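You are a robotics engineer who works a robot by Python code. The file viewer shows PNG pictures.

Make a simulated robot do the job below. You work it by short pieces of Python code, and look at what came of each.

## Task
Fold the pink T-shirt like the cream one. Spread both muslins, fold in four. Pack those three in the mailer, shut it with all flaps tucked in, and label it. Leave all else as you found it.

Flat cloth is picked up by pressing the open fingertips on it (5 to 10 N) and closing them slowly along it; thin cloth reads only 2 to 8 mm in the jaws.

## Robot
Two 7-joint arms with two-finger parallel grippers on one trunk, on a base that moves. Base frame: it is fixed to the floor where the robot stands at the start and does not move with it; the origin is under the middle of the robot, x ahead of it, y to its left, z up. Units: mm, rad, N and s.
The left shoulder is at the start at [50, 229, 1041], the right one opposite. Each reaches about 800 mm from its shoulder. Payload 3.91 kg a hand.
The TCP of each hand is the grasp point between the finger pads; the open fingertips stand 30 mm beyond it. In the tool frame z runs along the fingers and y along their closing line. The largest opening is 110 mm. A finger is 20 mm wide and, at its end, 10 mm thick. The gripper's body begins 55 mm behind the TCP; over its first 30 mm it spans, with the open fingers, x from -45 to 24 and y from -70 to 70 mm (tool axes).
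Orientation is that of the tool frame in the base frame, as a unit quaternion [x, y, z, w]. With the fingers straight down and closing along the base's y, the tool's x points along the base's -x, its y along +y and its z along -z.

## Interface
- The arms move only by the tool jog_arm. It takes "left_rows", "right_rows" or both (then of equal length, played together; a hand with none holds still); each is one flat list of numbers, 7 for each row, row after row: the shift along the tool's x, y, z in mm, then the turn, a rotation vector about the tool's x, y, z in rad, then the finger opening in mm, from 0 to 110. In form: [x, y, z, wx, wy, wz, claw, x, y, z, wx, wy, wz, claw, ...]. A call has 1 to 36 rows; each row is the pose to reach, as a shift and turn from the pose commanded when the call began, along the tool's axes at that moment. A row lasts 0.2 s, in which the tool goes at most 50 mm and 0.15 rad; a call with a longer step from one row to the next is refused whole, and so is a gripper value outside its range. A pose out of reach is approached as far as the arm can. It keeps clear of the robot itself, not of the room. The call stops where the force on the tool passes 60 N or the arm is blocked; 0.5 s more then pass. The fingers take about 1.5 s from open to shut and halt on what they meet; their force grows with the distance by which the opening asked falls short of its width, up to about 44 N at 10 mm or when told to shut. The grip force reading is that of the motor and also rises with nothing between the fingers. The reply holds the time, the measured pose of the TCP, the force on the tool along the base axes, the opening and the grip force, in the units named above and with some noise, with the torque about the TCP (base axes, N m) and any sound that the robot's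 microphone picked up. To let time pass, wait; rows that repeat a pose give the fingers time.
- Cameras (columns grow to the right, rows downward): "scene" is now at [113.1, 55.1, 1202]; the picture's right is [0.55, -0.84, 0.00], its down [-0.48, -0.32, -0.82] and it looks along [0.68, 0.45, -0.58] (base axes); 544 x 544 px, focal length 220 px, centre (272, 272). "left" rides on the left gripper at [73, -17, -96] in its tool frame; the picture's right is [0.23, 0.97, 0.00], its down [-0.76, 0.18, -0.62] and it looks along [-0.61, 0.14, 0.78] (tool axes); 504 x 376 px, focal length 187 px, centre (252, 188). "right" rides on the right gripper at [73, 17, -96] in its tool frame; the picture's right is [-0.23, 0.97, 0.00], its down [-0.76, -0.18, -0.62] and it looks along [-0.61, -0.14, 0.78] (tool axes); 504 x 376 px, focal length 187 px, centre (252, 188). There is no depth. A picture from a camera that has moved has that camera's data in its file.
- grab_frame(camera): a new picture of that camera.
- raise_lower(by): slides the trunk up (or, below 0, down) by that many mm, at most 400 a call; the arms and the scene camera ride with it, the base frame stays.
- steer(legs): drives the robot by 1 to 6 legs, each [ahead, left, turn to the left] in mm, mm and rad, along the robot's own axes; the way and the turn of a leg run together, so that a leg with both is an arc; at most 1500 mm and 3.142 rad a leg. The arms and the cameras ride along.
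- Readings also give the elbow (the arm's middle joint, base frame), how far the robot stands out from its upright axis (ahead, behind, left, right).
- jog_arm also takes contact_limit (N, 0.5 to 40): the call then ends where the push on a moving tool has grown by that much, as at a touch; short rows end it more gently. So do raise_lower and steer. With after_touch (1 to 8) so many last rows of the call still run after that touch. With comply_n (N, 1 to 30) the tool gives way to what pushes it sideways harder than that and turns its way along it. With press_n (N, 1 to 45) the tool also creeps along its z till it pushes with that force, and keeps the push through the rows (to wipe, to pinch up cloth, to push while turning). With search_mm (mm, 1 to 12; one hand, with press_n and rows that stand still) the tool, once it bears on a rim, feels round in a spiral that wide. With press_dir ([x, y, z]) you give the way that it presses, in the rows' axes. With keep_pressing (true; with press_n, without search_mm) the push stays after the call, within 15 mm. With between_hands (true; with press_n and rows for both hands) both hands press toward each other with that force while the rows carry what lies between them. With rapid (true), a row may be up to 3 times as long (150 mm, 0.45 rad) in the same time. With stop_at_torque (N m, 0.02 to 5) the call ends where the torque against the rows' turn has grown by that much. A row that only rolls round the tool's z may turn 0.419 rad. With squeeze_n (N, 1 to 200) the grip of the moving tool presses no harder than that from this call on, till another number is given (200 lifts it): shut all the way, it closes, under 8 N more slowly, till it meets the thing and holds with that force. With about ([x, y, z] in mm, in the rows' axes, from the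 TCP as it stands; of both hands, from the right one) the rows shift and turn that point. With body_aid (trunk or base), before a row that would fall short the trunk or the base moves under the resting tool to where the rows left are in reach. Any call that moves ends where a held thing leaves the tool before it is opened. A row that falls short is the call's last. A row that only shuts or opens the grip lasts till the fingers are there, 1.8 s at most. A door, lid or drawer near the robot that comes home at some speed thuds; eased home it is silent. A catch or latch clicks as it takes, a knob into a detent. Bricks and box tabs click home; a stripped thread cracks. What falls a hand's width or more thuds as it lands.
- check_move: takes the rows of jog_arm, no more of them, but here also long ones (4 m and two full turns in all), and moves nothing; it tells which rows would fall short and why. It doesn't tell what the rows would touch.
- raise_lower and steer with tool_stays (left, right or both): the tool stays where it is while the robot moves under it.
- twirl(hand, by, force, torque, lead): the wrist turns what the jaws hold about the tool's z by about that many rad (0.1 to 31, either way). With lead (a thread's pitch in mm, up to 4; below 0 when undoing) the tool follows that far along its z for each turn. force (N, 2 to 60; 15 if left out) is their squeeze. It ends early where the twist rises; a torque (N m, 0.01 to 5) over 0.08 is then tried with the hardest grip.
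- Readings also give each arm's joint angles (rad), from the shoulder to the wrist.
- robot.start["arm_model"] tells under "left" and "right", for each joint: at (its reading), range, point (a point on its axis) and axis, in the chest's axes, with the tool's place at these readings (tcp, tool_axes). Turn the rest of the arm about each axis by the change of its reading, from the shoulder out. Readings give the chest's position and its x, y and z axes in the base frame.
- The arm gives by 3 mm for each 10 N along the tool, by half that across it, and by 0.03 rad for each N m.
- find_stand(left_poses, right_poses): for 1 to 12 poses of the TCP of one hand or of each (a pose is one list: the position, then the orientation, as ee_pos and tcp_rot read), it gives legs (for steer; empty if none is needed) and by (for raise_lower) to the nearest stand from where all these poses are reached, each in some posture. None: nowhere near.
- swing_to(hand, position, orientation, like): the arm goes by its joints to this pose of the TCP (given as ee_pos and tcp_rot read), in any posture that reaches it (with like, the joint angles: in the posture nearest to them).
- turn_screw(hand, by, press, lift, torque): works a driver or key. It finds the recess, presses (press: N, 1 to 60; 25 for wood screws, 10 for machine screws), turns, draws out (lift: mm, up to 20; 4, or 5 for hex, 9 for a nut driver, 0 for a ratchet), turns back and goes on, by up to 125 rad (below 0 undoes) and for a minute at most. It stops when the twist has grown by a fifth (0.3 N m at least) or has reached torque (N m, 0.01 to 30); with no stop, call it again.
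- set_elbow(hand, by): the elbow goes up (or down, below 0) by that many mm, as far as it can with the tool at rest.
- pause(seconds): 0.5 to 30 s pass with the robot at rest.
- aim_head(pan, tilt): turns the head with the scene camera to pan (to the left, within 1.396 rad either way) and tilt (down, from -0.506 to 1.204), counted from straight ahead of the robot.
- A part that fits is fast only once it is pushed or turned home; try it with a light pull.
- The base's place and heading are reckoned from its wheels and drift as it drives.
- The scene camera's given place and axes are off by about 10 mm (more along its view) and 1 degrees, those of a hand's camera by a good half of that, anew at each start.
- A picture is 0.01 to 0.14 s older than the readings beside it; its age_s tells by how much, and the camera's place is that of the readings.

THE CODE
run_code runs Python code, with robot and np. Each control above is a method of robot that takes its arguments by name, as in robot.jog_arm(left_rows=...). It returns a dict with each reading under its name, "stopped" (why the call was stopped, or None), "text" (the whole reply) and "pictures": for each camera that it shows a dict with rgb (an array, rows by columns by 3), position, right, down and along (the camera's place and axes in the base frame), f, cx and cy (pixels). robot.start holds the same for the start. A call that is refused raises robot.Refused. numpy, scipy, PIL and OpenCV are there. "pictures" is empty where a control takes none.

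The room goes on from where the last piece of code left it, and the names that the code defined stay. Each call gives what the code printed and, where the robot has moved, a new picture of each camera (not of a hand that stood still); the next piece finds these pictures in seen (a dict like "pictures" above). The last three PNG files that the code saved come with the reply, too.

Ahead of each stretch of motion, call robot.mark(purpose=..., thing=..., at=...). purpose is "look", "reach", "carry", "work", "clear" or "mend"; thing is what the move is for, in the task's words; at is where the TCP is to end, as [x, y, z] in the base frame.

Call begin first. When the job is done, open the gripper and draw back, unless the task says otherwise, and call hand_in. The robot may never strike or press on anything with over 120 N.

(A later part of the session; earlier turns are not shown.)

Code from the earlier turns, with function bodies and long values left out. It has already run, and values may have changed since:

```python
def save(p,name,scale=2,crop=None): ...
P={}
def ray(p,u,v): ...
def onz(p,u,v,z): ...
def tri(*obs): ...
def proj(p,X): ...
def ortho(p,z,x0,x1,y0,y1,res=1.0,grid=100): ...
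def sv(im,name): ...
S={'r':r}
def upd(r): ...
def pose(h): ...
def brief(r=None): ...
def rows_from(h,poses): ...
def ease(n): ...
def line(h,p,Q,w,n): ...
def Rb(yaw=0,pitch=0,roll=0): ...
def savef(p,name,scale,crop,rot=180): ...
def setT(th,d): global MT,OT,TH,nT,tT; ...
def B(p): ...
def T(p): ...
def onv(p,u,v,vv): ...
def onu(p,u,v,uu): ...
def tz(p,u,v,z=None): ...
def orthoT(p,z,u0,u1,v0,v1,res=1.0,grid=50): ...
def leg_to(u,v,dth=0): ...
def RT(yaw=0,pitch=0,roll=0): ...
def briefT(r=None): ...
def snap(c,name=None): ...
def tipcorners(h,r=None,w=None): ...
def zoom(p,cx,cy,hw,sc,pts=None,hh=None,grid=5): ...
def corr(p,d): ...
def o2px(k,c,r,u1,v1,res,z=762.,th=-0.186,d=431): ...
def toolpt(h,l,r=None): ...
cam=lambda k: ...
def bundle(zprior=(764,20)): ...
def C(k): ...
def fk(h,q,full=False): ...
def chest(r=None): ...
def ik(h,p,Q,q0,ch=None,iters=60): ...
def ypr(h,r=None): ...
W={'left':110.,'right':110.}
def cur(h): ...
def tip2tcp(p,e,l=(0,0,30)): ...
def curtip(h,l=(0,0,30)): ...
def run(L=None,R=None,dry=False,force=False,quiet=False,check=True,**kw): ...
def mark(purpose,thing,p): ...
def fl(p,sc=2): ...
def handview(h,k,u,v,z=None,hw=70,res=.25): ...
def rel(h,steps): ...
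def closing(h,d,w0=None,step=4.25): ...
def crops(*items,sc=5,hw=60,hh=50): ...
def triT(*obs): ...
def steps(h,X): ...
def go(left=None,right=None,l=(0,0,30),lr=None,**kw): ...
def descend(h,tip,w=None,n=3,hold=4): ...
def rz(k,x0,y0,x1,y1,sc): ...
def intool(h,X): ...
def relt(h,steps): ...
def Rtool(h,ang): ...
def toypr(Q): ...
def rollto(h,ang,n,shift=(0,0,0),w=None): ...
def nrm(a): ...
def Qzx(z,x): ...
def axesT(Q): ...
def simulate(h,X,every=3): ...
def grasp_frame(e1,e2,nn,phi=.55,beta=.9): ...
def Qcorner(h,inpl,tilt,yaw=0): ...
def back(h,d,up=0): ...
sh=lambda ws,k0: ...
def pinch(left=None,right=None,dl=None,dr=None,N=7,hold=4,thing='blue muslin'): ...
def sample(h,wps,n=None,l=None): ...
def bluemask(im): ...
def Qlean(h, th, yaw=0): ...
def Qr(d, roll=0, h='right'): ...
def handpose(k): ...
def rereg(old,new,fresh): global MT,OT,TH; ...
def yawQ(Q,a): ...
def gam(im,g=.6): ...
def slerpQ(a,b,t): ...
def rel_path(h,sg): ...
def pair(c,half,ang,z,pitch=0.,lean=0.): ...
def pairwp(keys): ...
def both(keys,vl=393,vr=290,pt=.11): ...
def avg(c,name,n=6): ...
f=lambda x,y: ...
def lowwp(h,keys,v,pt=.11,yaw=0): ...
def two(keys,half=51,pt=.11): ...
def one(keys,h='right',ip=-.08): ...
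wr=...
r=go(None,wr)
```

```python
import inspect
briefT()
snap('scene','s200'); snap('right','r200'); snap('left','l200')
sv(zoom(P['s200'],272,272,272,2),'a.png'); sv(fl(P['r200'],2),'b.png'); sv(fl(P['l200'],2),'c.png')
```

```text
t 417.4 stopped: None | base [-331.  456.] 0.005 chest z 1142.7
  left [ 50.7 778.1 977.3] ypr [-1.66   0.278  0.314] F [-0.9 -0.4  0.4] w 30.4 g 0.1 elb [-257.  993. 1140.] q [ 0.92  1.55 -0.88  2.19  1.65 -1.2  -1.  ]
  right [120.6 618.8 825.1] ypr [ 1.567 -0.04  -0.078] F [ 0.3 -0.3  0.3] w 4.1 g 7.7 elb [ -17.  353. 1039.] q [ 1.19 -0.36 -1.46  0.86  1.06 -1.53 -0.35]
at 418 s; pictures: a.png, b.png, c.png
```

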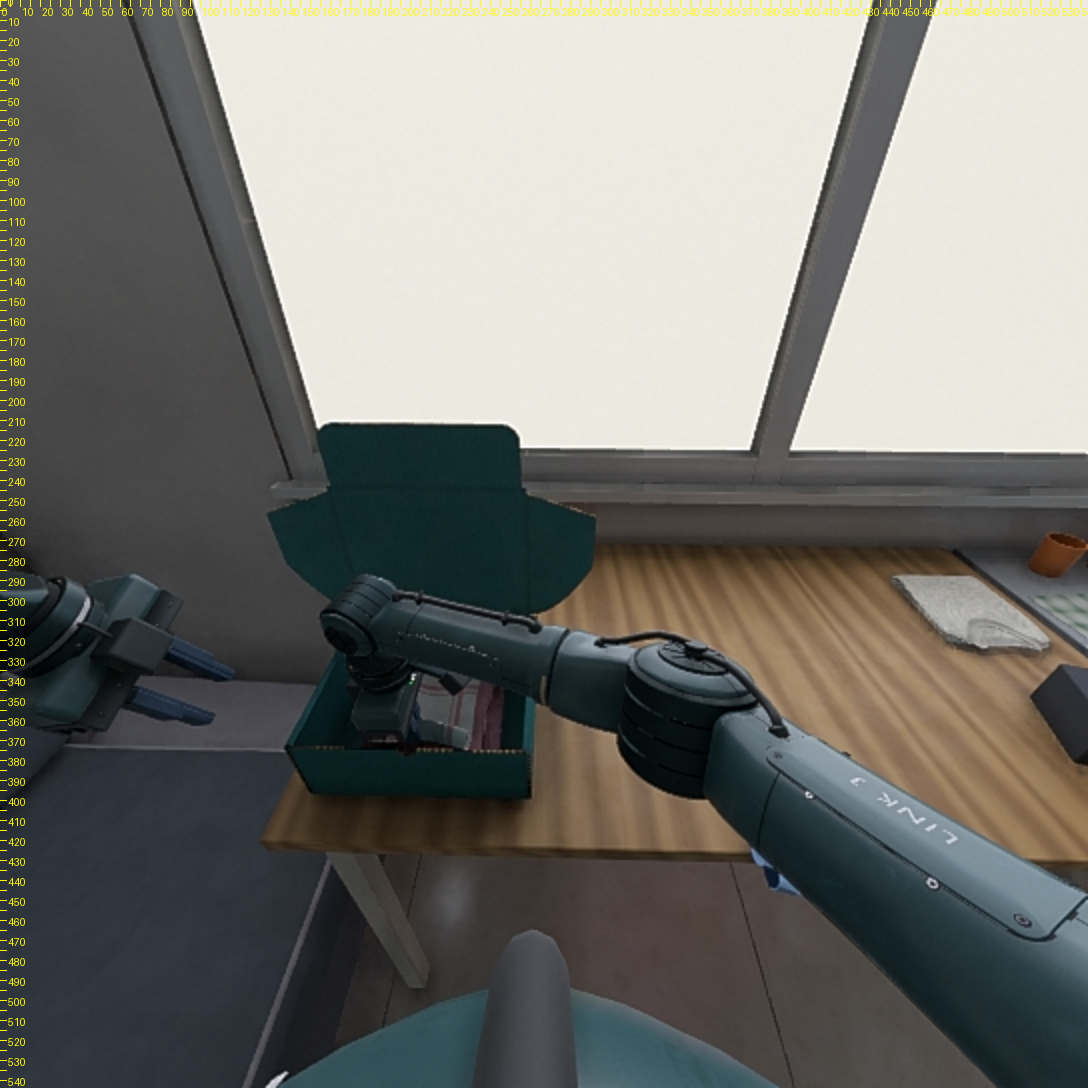

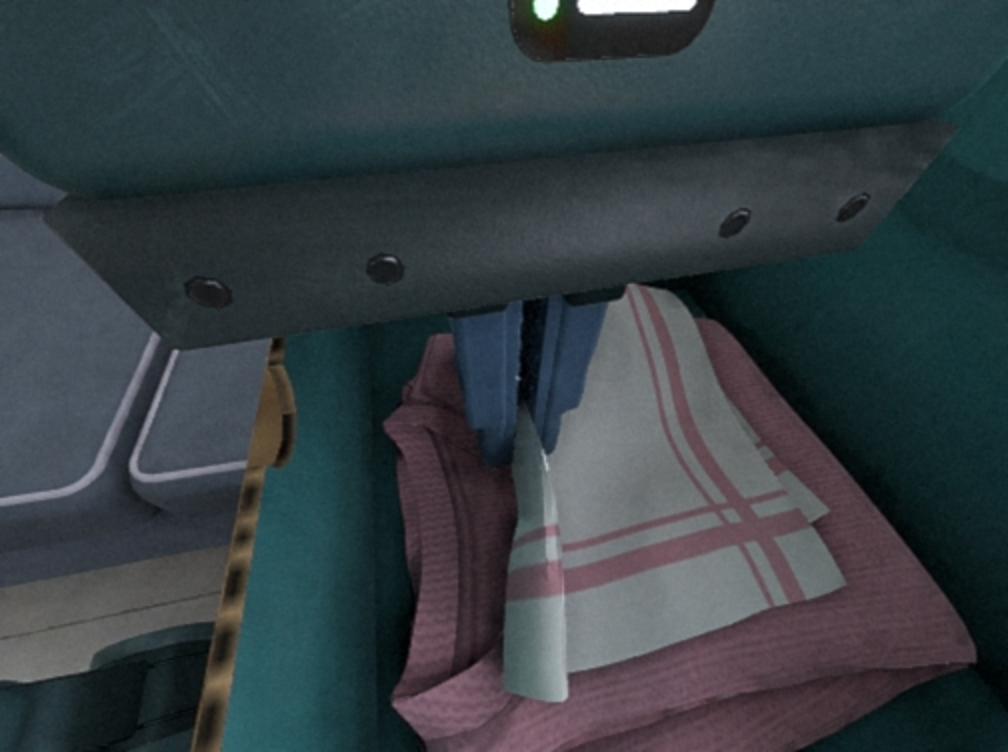

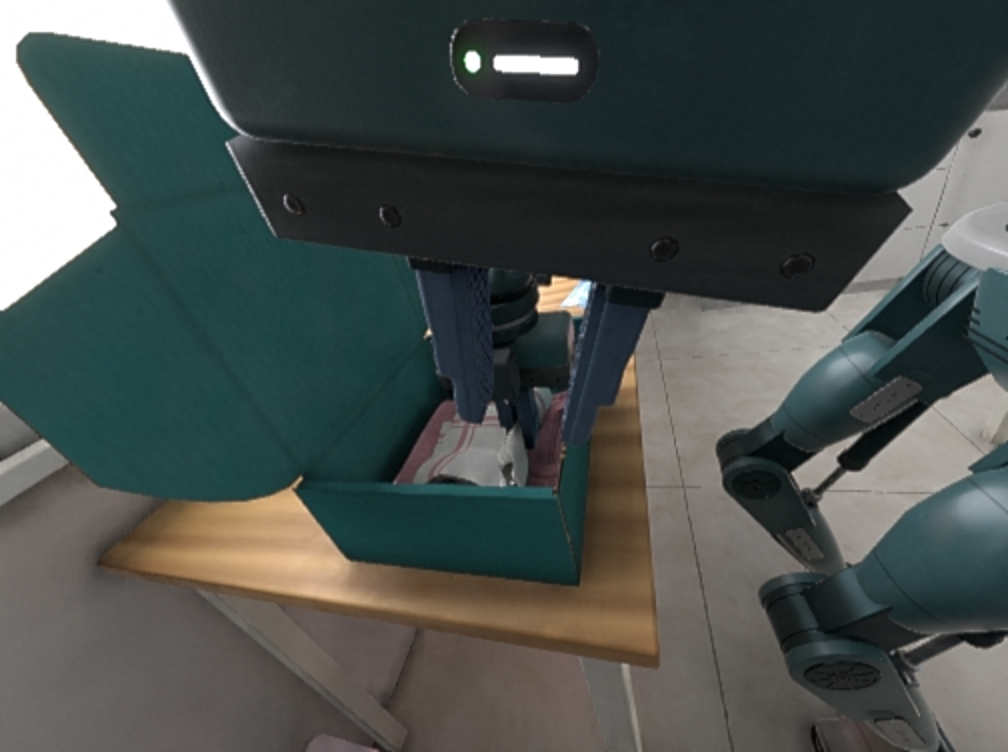

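```python
mark('clear','white muslin',[112,600,960])
wp=[(3,(110,618,793),Qcorner('right',-.04,.1),W['right']),(6,(109,618,796),Qcorner('right',-.04,.1),28),(8,(108,618,808),Qcorner('right',-.04,.1),30),(11,(106,616,870),Qcorner('right',-.04,.12),30),(14,(105,600,930),Qcorner('right',-.04,.25),30)]
print(W)
r=go(None,wp)
snap('scene','s201'); snap('right','r201'); snap('left','l201')
sv(rz('s201',120,290,300,410,5),'a.png'); sv(fl(P['r201'],2),'b.png'); sv(fl(P['l201'],2),'c.png')
```

```text
{'left': 30.0, 'right': 0.0}
t 421.3 stopped: None | base [-331.  456.] 0.005 chest z 1141.1
  left [ 50.6 778.1 977.3] ypr [-1.66   0.278  0.314] F [-1.  -0.2  0.3] w 30.4 g 0.1 elb [-257.  993. 1138.] q [ 0.92  1.55 -0.88  2.19  1.66 -1.2  -1.  ]
  right [ 97.1 601.5 959.1] ypr [ 1.557 -0.039 -0.254] F [-0.6  0.1 -0.4] w 30.0 g 0.0 elb [  15.  313. 1102.] q [ 1.43 -0.22 -1.41  1.32  1.13 -1.74 -0.08]
at 421 s; pictures: scene, right, a.png, b.png, c.png
```

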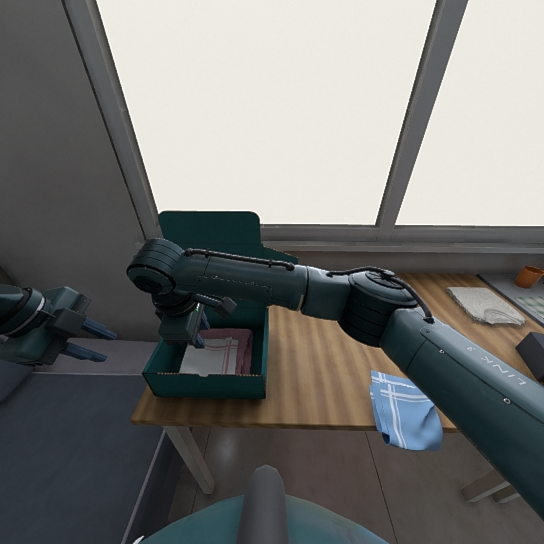

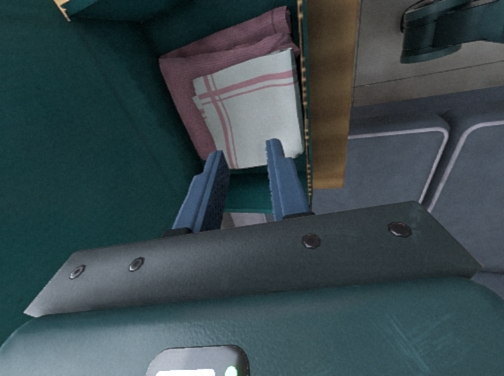

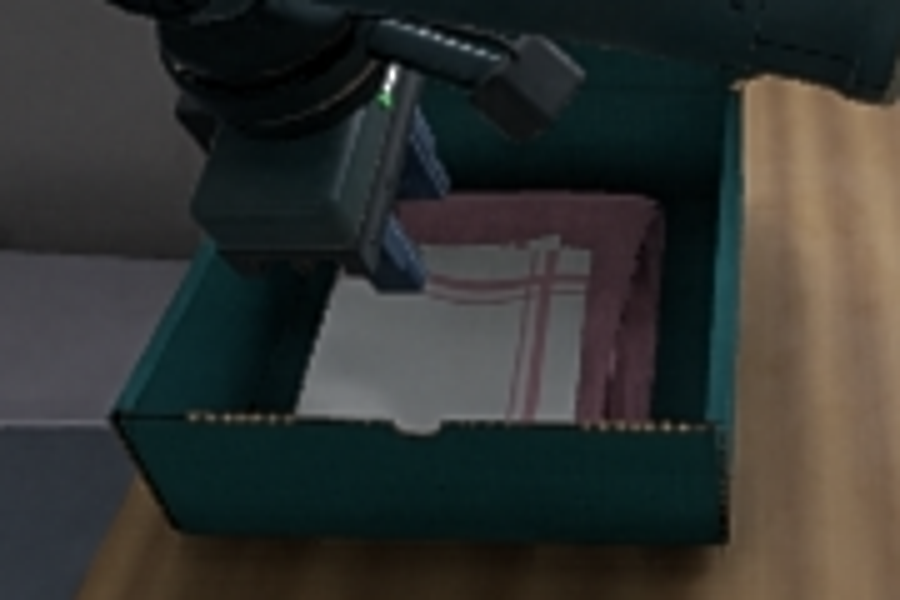

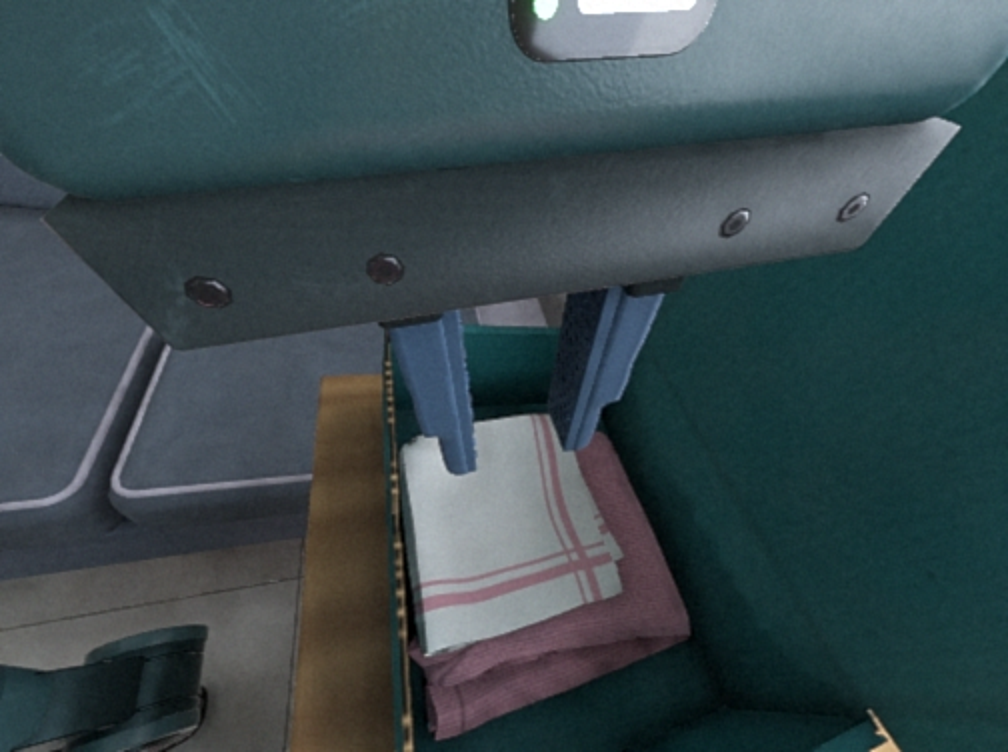

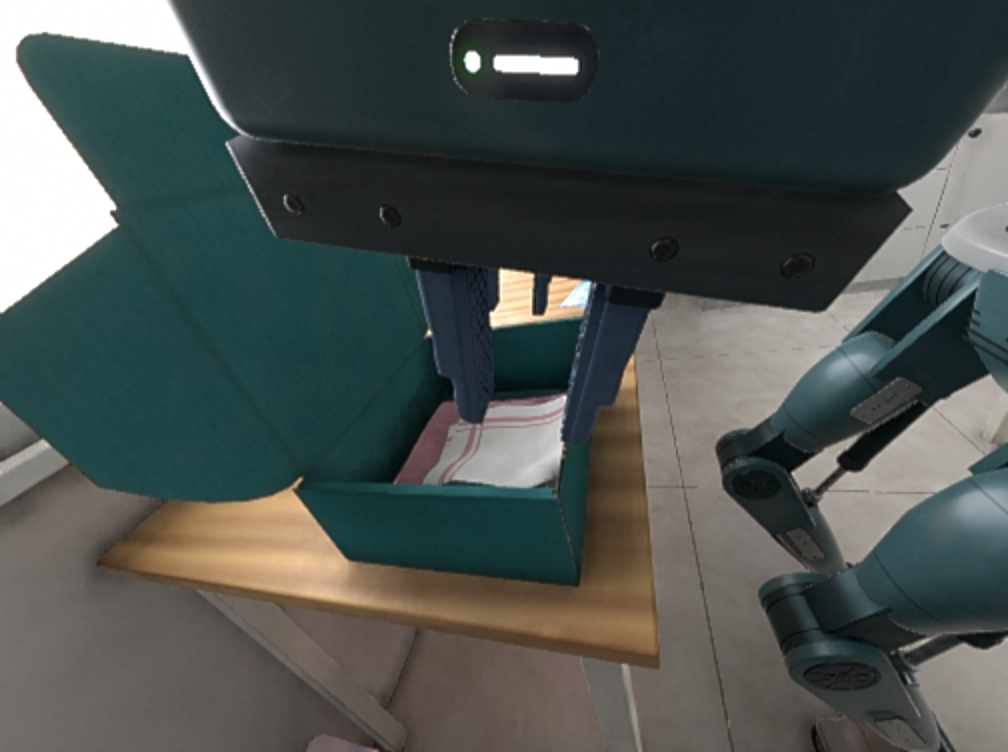

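```python
avg('scene','s201',5); avg('right','r201',4)
sv(gam(orthoT(P['r201'],785,40,300,460,740,.35,20),.7),'a.png')
sv(orthoT(P['s201'],760,-80,180,20,280,.3,20),'b.png')
sv(rz('s201',350,355,460,465,8),'c.png')
print([k for k in P][-30:])
```

```text
['s241', 'l241', 'r241', 's242', 'l242', 'r242', 's243', 'l243', 'r243', 'l244', 'r244', 's245', 'l245', 'r245', 's246', 'l246', 's247', 'l247', 'r247', 's248', 'l248', 'r248', 'l249', 'r249', 's249', 'l250', 'r250', 's250', 'r201', 'l201']
at 421 s; pictures: a.png, b.png, c.png
```

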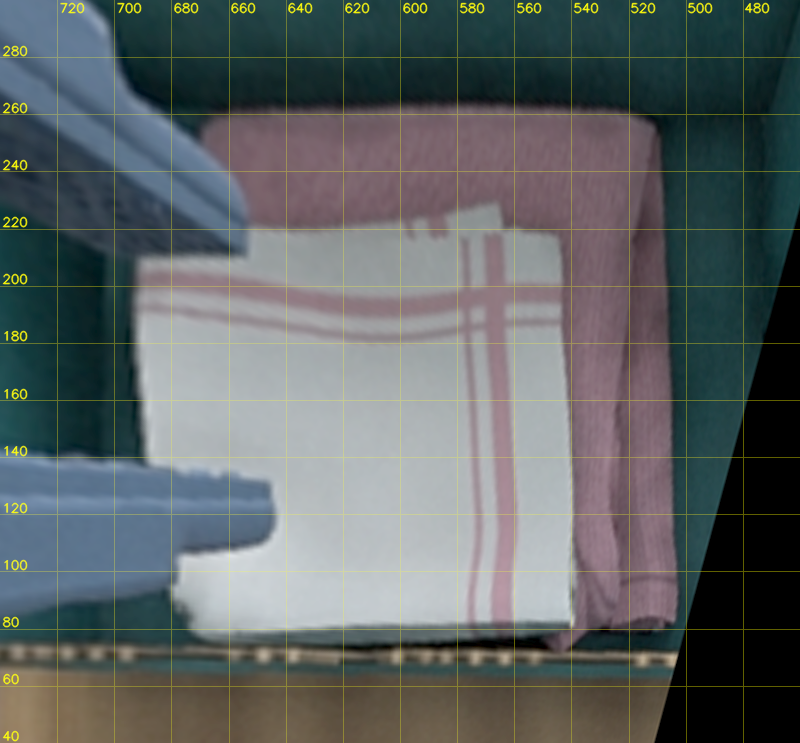

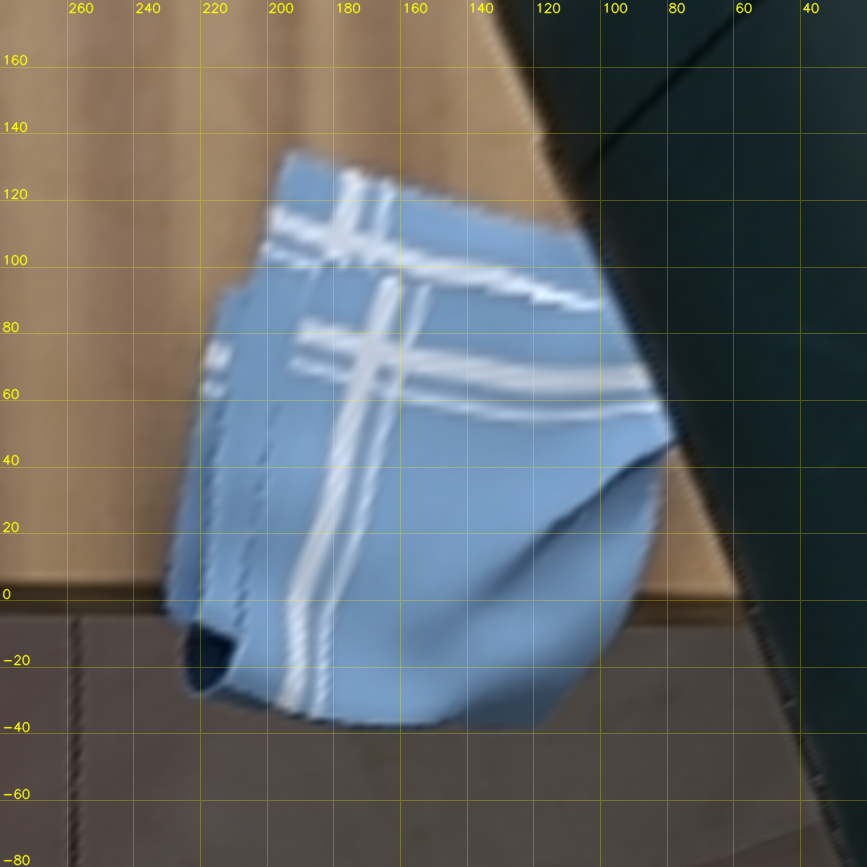

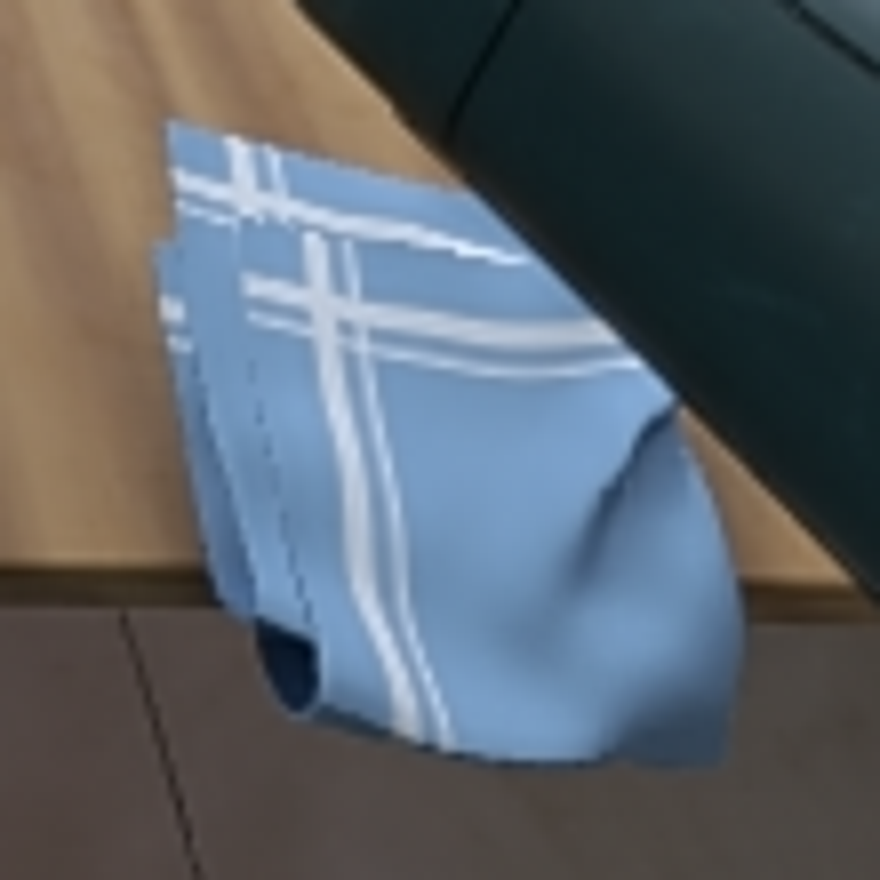

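```python
yw=-.17
def Qb(ln,yaw=yw,ip=0): return Qcorner('right',ip,ln,yaw)
wp=[(4,(70,500,930),Qb(.5,-.05),40),(9,(-20,330,880),Qb(.95,-.12),56),(13,(-70,205,805),Qb(1.28),60),(15,(-78,172,778),Qb(1.35),60)]
go(None,wp,dry=True)
wp2=wp+[(19,(-3,158,764),Qb(1.35),60)]
go(None,wp2,dry=True)
print(simulate('right',sample('right',wp2,l=(0,0,30))))
```

```text
right max step 44.0 0.097
right hand would fall short: row 8, 9, 10, 11, 12, 13, 14, 15 (row 8: joint 4 at its end (1 is at the shoulder); short by 15.0 mm and 0.035 rad; another posture of the arm reaches the last pose; with body_aid the robot looks for a place from which the rows are in reach)
right max step 44.0 0.097
right hand would fall short: row 8, 9, 10, 11, 12, 13, 14, 15, 16, 17, 18, 19 (row 8: joint 4 at its end (1 is at the shoulder); short by 15.0 mm and 0.035 rad; another posture of the arm reaches the last pose; with body_aid the robot looks for a place from which the rows are in reach)
r 3 tcp [ 70. 533. 957.] err 0 0.0 q [ 1.41  0.02 -1.47  1.78  1.02 -1.79  0.15] elb [  26.  241. 1095.] wr [  -8.  537. 1131.]
r 6 tcp [ 18. 436. 942.] err 0 0.0 q [ 1.41  0.25 -1.65  2.29  0.78 -1.91  0.44] elb [  21.  169. 1092.] wr [ -99.  444. 1091.]
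r 9 tcp [-44. 333. 897.] err 43 0.07 q [ 1.69 -0.14 -2.42  2.41  0.72 -1.91  1.33] elb [  25.  281. 1161.] wr [-183.  392.  975.]
r 12 tcp [-89. 235. 833.] err 109 0.29 q [ 1.72 -0.3  -2.47  2.41  1.03 -1.91  1.61] elb [  11.  330. 1168.] wr [-203.  396.  967.]
r 15 tcp [-107.  177.  785.] err 168 0.44 q [ 1.7  -0.3  -2.47  2.41  1.12 -1.91  1.68] elb [  11.  330. 1163.] wr [-206.  395.  966.]
r 18 tcp [-44. 164. 772.] err 190 0.39 q [ 1.76 -0.3  -2.47  2.41  1.1  -1.91  1.65] elb [   9.  330. 1181.] wr [-196.  396.  971.]
r 19 tcp [-32. 163. 771.] err 194 0.38 q [ 1.77 -0.3  -2.47  2.41  1.1  -1.91  1.65] elb [   9.  330. 1184.] wr [-194.  396.  972.]
None
at 421 s; pictures: scene
```

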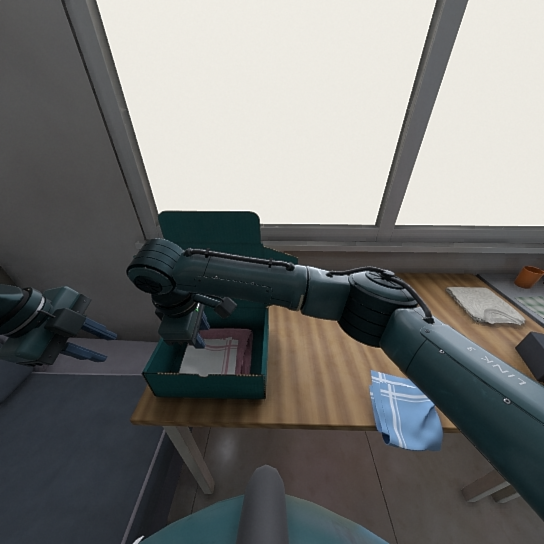

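```python
wp=[(3,(115,500,925),Qb(.35,-.03),34),(7,(130,350,880),Qb(.7,-.08),44),(10,(85,245,838),Qb(1.08,-.14),54),(13,(-10,185,818),Qb(1.33),60),(16,(-72,170,778),Qb(1.35),60)]
go(None,wp,dry=True)
wp2=wp+[(20,(-3,158,764),Qb(1.35),60)]
go(None,wp2,dry=True)
print(simulate('right',sample('right',wp2,l=(0,0,30))))
print(S['r']['text'])
```

```text
right max step 45.1 0.139
every row is in reach
right max step 45.1 0.139
every row is in reach
r 3 tcp [105. 500. 953.] err 0 0.0 q [ 1.4   0.13 -1.43  1.74  1.07 -1.73 -0.01] elb [  25.  205. 1090.] wr [  40.  502. 1132.]
r 6 tcp [112. 388. 918.] err 0 0.0 q [ 1.34  0.5  -1.56  2.1   0.75 -1.63  0.07] elb [  -6.   95. 1076.] wr [   5.  395. 1076.]
r 9 tcp [ 81. 278. 867.] err 0 0.0 q [ 1.18  0.85 -1.87  2.34  0.02 -1.57  0.26] elb [ -80.    6. 1051.] wr [-73. 297. 976.]
r 12 tcp [ -7. 203. 834.] err 0 0.0 q [ 0.91  1.03 -2.19  2.36 -0.79 -1.74  0.5 ] elb [-150.  -32. 1026.] wr [-187.  233.  888.]
r 15 tcp [-90. 179. 796.] err 0 0.0 q [ 0.66  1.02 -2.3   2.23 -1.1  -1.91  0.62] elb [-184.  -31.  995.] wr [-273.  210.  838.]
r 18 tcp [-66. 167. 775.] err 0 0.0 q [ 0.66  1.03 -2.23  2.14 -1.05 -1.81  0.69] elb [-184.  -33.  998.] wr [-249.  198.  816.]
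r 20 tcp [-32. 163. 771.] err 0 0.0 q [ 0.72  1.04 -2.2   2.11 -0.98 -1.72  0.7 ] elb [-175.  -33. 1005.] wr [-215.  194.  812.]
None
time: 421.3
left_ee_pos: [645.1, 654.8, 977.3]
left_tcp_rot: [0.774, 0.599, -0.018, 0.206]
left_ft_force: [-1.0, 0.0, 0.3]
left_ft_torque: [0.06, -0.12, 0.07]
left_gripper_width: 30.4
left_grip_force: 0.1
left_joint angles: [0.923, 1.55, -0.88, 2.189, 1.655, -1.203, -0.995]
left_elbow: [389.0, 928.9, 1138.1]
right_ee_pos: [653.9, 472.4, 959.1]
right_tcp_rot: [-0.621, 0.774, -0.111, 0.064]
right_ft_force: [-0.6, 0.2, -0.4]
right_ft_torque: [-0.04, -0.08, -0.01]
right_gripper_width: 30.0
right_grip_force: 0.0
right_joint angles: [1.431, -0.22, -1.414, 1.325, 1.133, -1.74, -0.08]
right_elbow: [514.0, 206.9, 1102.0]
right joints allow a turn about the tool's z of: [3.316, -2.967]
trunk travel left (down, up): [-361.0, 142.0]
robot x, y, heading: [204.7, 419.5, -0.204]
stands out: [470.0, 300.0, 600.0, 300.0]
chest position: [204.7, 417.5, 1141.1]
chest axes: [[0.9787, -0.2054, 0.0001], [0.2054, 0.9787, 0.0001], [-0.0001, 0.0, 1.0]]
head pan, tilt: [0.0, 0.6]
at 421 s; pictures: scene
```

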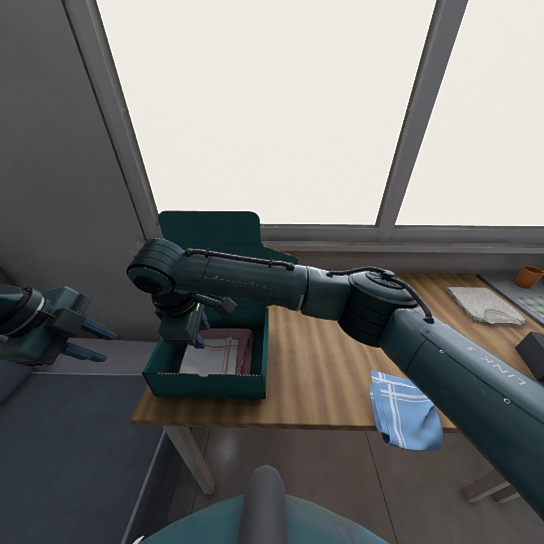

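```python
wp=[(3,(115,500,925),Qb(.35,-.03),34),(7,(130,350,880),Qb(.7,-.08),44),(10,(85,245,840),Qb(1.08,-.14),54),(13,(-18,185,824),Qb(1.33),60),(15,(-64,174,802),Qb(1.35),60),(17,(-72,170,772),Qb(1.35),60)]
mark('reach','blue muslin',[-32,163,771])
r=go(None,wp)
avg('scene','s260',4); avg('right','r260',4)
sv(rz('s260',330,345,480,485,6),'a.png'); sv(fl(P['r260'],2),'b.png')
```

```text
t 425.1 stopped: None | base [-331.  456.] 0.005 chest z 1140.7
  left [ 50.7 778.1 977.3] ypr [-1.66   0.278  0.314] F [-1.1 -0.2  0.6] w 30.4 g 0.1 elb [-257.  993. 1138.] q [ 0.92  1.55 -0.88  2.19  1.66 -1.2  -1.  ]
  right [-99.6 174.1 779.8] ypr [ 1.406 -0.004 -1.347] F [-0.4  0.  -0.3] w 60.0 g 0.0 elb [-231.  -41.  989.] q [ 0.35  1.09 -1.99  2.17 -1.21 -1.76  0.6 ]
at 425 s; pictures: scene, right, a.png, b.png
```

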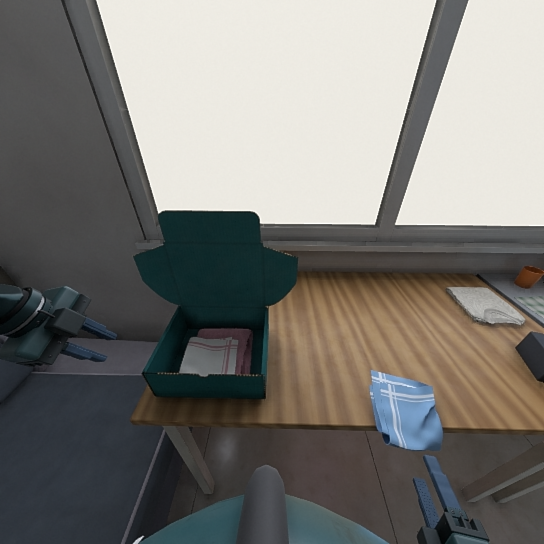

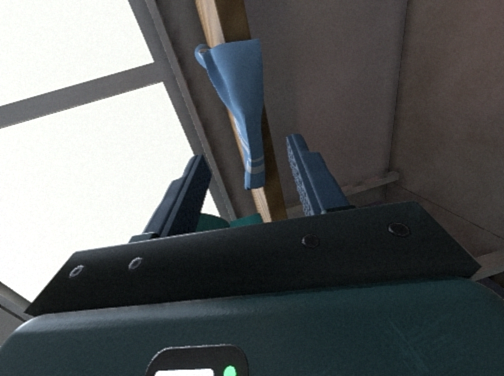

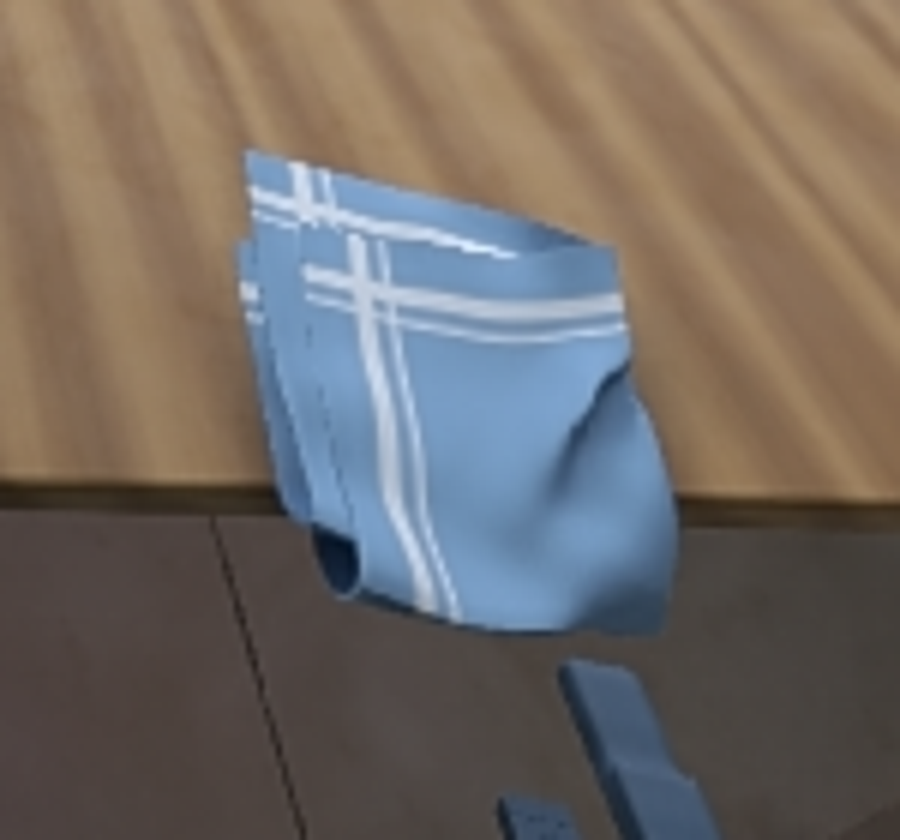

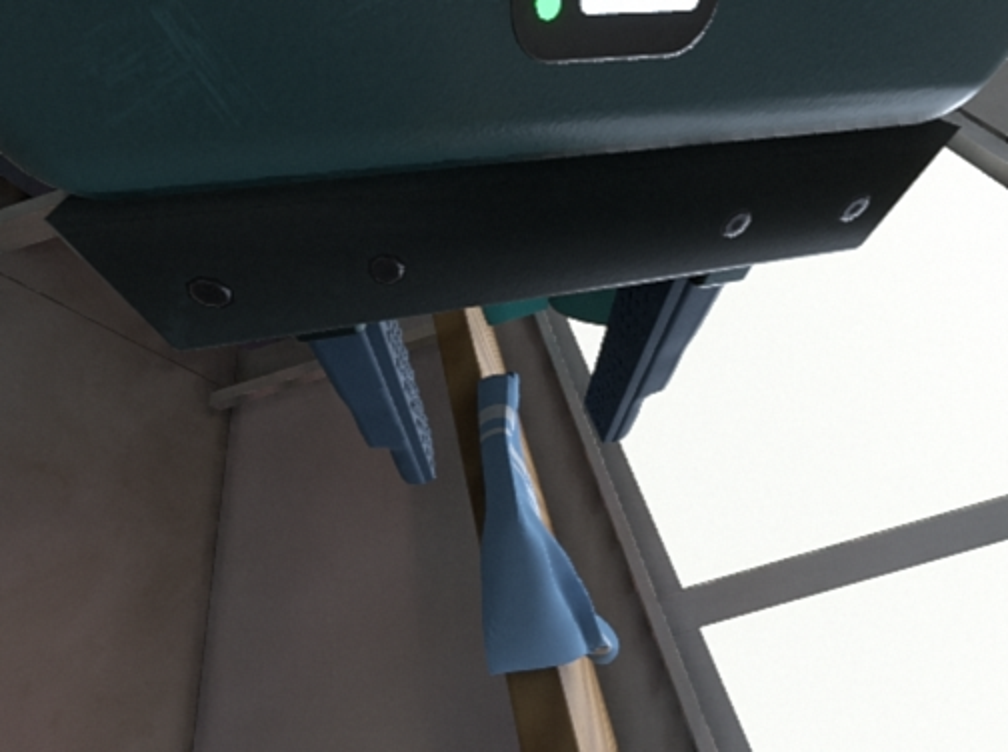

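```python
print(triT(('s260',400.8,447.3),('r260',256,170)))
print(triT(('s260',440.5,450.5),('r260',259,39.5)))
im=rz('r260',180,20,320,220,5); sv(gam(im,.75),'a.png')
for v in (150,160):
  for u in (-40,-20,0):
    for z in (745,760,775):
        print(u,v,z,np.round((np.array([320,220])-proj(P['r260'],B([u,v,z])))*5),end=' | ')
    print()
```

```text
(array([-38.3, 194.2, 765.9]), [1.0, 1.0])
(array([-33.9,  98.4, 737.3]), [0.3, 0.3])
-40 150 745 [248. 490.] | -40 150 760 [329. 465.] | -40 150 775 [410. 439.] | 
-20 150 745 [275. 503.] | -20 150 760 [348. 480.] | -20 150 775 [422. 457.] | 
0 150 745 [297. 513.] | 0 150 760 [364. 493.] | 0 150 775 [431. 472.] | 
-40 160 745 [237. 434.] | -40 160 760 [315. 410.] | -40 160 775 [394. 385.] | 
-20 160 745 [264. 452.] | -20 160 760 [335. 430.] | -20 160 775 [407. 407.] | 
0 160 745 [287. 467.] | 0 160 760 [352. 446.] | 0 160 775 [417. 426.] |
at 425 s; pictures: a.png
```

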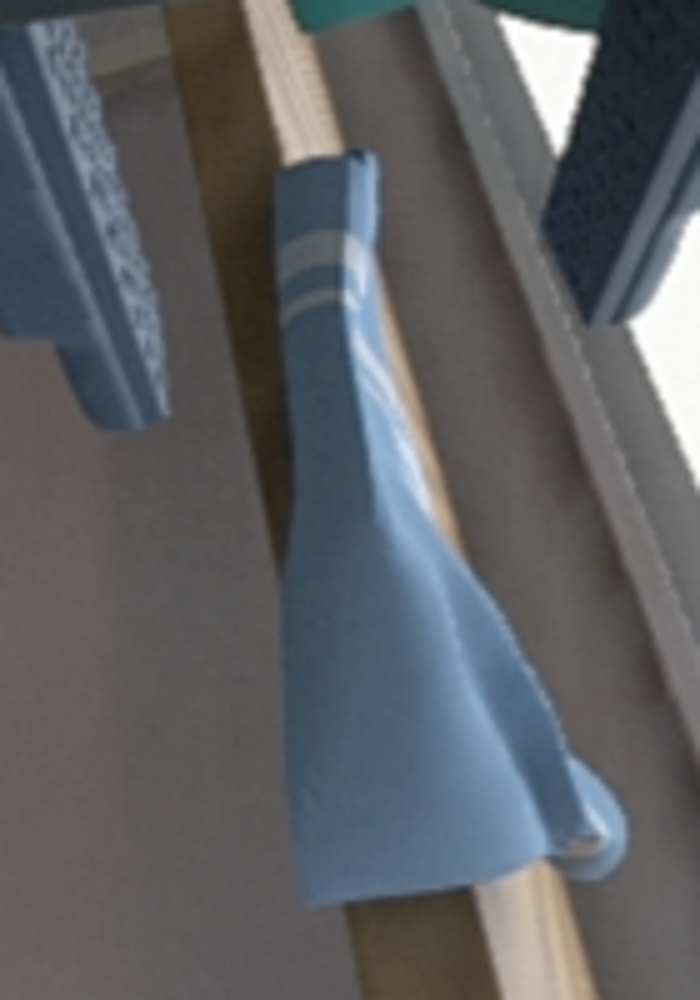

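```python
mark('reach','blue muslin',[-30,160,774])
wp=[(2,(-38,163,768),Qb(1.35),54),(4,(-6,157,766),Qb(1.35),40),(6,(-2,156,767),Qb(1.35),20),(9,(1,155.5,770),Qb(1.35),0)]
r=go(None,wp,contact_limit=None) if False else go(None,wp)
avg('scene','s261',4); avg('right','r261',3)
sv(rz('s261',330,345,480,485,6),'a.png'); sv(fl(P['r261'],2),'b.png')
```

```text
t 427.6 stopped: None | base [-331.  456.] 0.005 chest z 1140.7
  left [ 50.7 778.1 977.3] ypr [-1.66   0.278  0.314] F [-1.1 -0.2  0.5] w 30.4 g 0.0 elb [-257.  993. 1138.] q [ 0.92  1.55 -0.88  2.19  1.66 -1.2  -1.  ]
  right [-28.3 160.3 776.6] ypr [ 1.4    0.002 -1.353] F [-1.3  0.  -0.5] w 3.3 g 44.3 elb [-216.  -45. 1003.] q [ 0.47  1.12 -1.87  2.12 -1.06 -1.58  0.62]
at 428 s; pictures: scene, right, a.png, b.png
```

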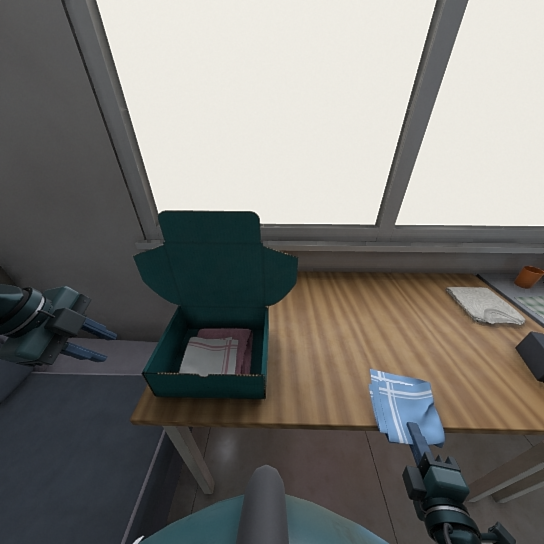

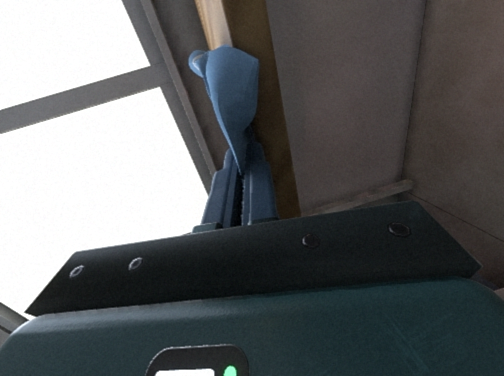

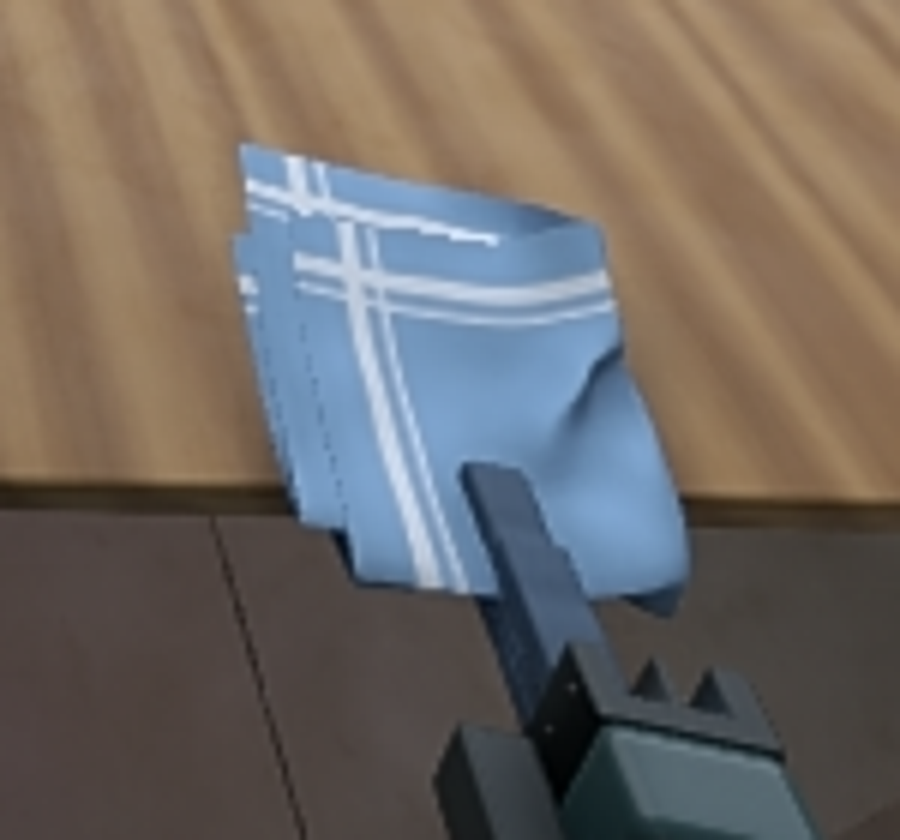

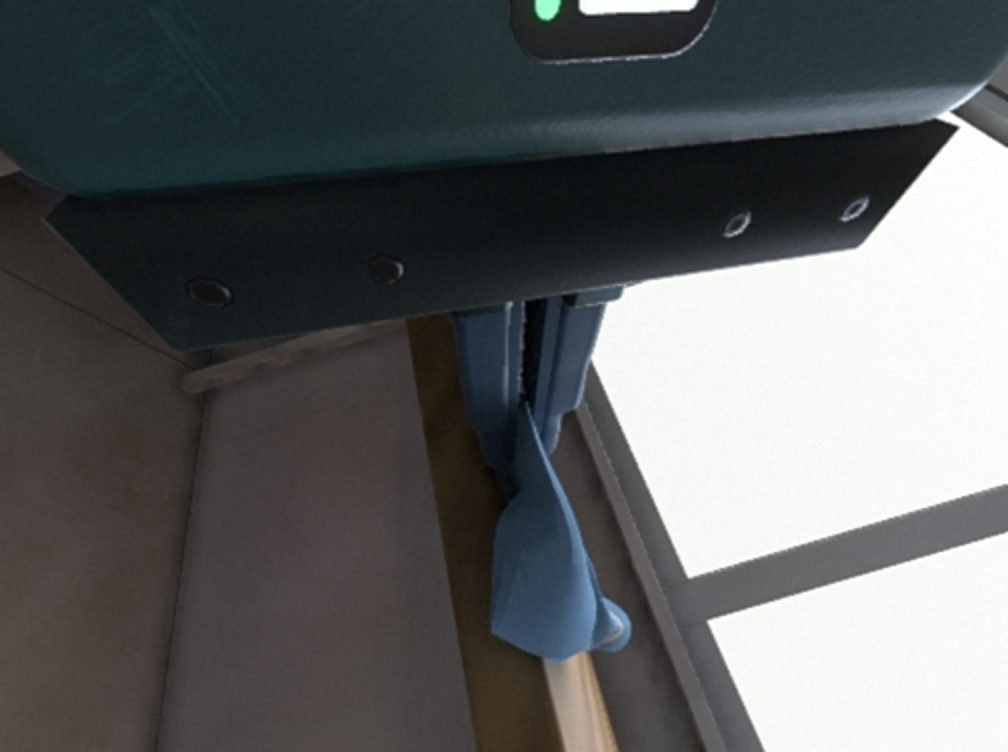

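```python
wp=[(2,(14,154,800),Qb(1.25),0),(5,(70,150,860),Qb(.95),0),(8,(130,160,905),Qb(.62,-.15),0),(12,(175,250,965),Qb(.45,-.08),0),(17,(170,400,1010),Qb(.4,0),0),(22,(165,545,1012),Qb(.42,0),0),(24,(168,575,1008),Qb(.45,0),0)]
go(None,wp,dry=True)
print(simulate('right',sample('right',wp,l=(0,0,30))))
```

```text
right max step 33.6 0.122
every row is in reach
r 3 tcp [  1. 157. 831.] err 0 0.0 q [ 0.64  1.3  -1.79  2.39 -0.72 -1.4   0.44] elb [-223.  -68. 1057.] wr [-171.  187.  906.]
r 6 tcp [ 69. 155. 896.] err 9 0.0 q [ 0.8   1.36 -1.28  2.41  0.27 -1.2  -0.08] elb [-216.  -73. 1086.] wr [ -61.  176. 1021.]
r 9 tcp [129. 175. 946.] err 0 0.0 q [ 1.08  1.16 -1.14  2.2   0.9  -1.42 -0.43] elb [-151.  -51. 1082.] wr [  29.  188. 1107.]
r 12 tcp [162. 251. 992.] err 0 0.0 q [ 1.26  0.84 -1.12  2.01  1.05 -1.67 -0.46] elb [ -67.    8. 1081.] wr [  80.  258. 1163.]
r 15 tcp [ 161.  338. 1027.] err 0 0.0 q [ 1.37  0.56 -1.13  1.9   1.11 -1.8  -0.38] elb [ -12.   76. 1095.] wr [  85.  340. 1201.]
r 18 tcp [ 157.  431. 1038.] err 0 0.0 q [ 1.44  0.29 -1.18  1.74  1.08 -1.85 -0.28] elb [  21.  156. 1108.] wr [  83.  431. 1213.]
r 21 tcp [ 153.  523. 1039.] err 0 0.0 q [ 1.48  0.01 -1.24  1.52  1.03 -1.83 -0.22] elb [  29.  241. 1120.] wr [  77.  522. 1213.]
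r 24 tcp [ 155.  575. 1035.] err 0 0.0 q [ 1.5  -0.14 -1.28  1.35  0.98 -1.78 -0.21] elb [  23.  289. 1126.] wr [  72.  575. 1206.]
None
at 428 s; pictures: scene
```

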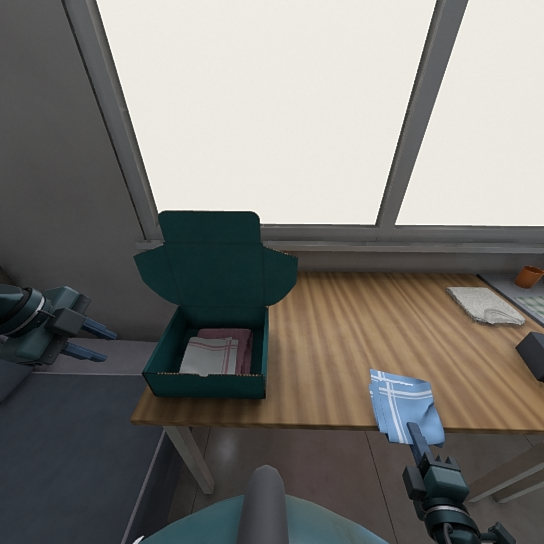

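```python
wp=[(2,(16,154,800),Qb(1.25),0),(5,(78,150,856),Qb(.95),0),(8,(135,160,905),Qb(.62,-.15),0),(12,(175,250,968),Qb(.45,-.08),0),(17,(172,400,1018),Qb(.42,0),0),(22,(170,560,1016),Qb(.45,0),0),(24,(174,595,1005),Qb(.48,0),0)]
mark('carry','blue muslin',[108,590,826])
r=go(None,wp)
avg('scene','s262',4); avg('right','r262',3); avg('left','l262',3)
sv(rz('s262',120,210,300,410,5),'a.png'); sv(fl(P['r262'],2),'b.png'); sv(fl(P['l262'],2),'c.png')
```

```text
t 432.9 stopped: None | base [-331.  456.] 0.005 chest z 1140.7
  left [ 50.8 778.  977.3] ypr [-1.66   0.278  0.314] F [-0.7 -0.1  0.6] w 30.4 g 0.1 elb [-257.  993. 1138.] q [ 0.92  1.55 -0.88  2.19  1.66 -1.2  -1.  ]
  right [ 161.4  594.7 1030.7] ypr [ 1.575  0.003 -0.476] F [-0.7  0.1 -0.5] w 3.3 g 43.7 elb [  21.  301. 1157.] q [ 1.61 -0.18 -1.43  1.27  1.1  -1.64 -0.17]
at 433 s; pictures: scene, right, a.png, b.png, c.png
```

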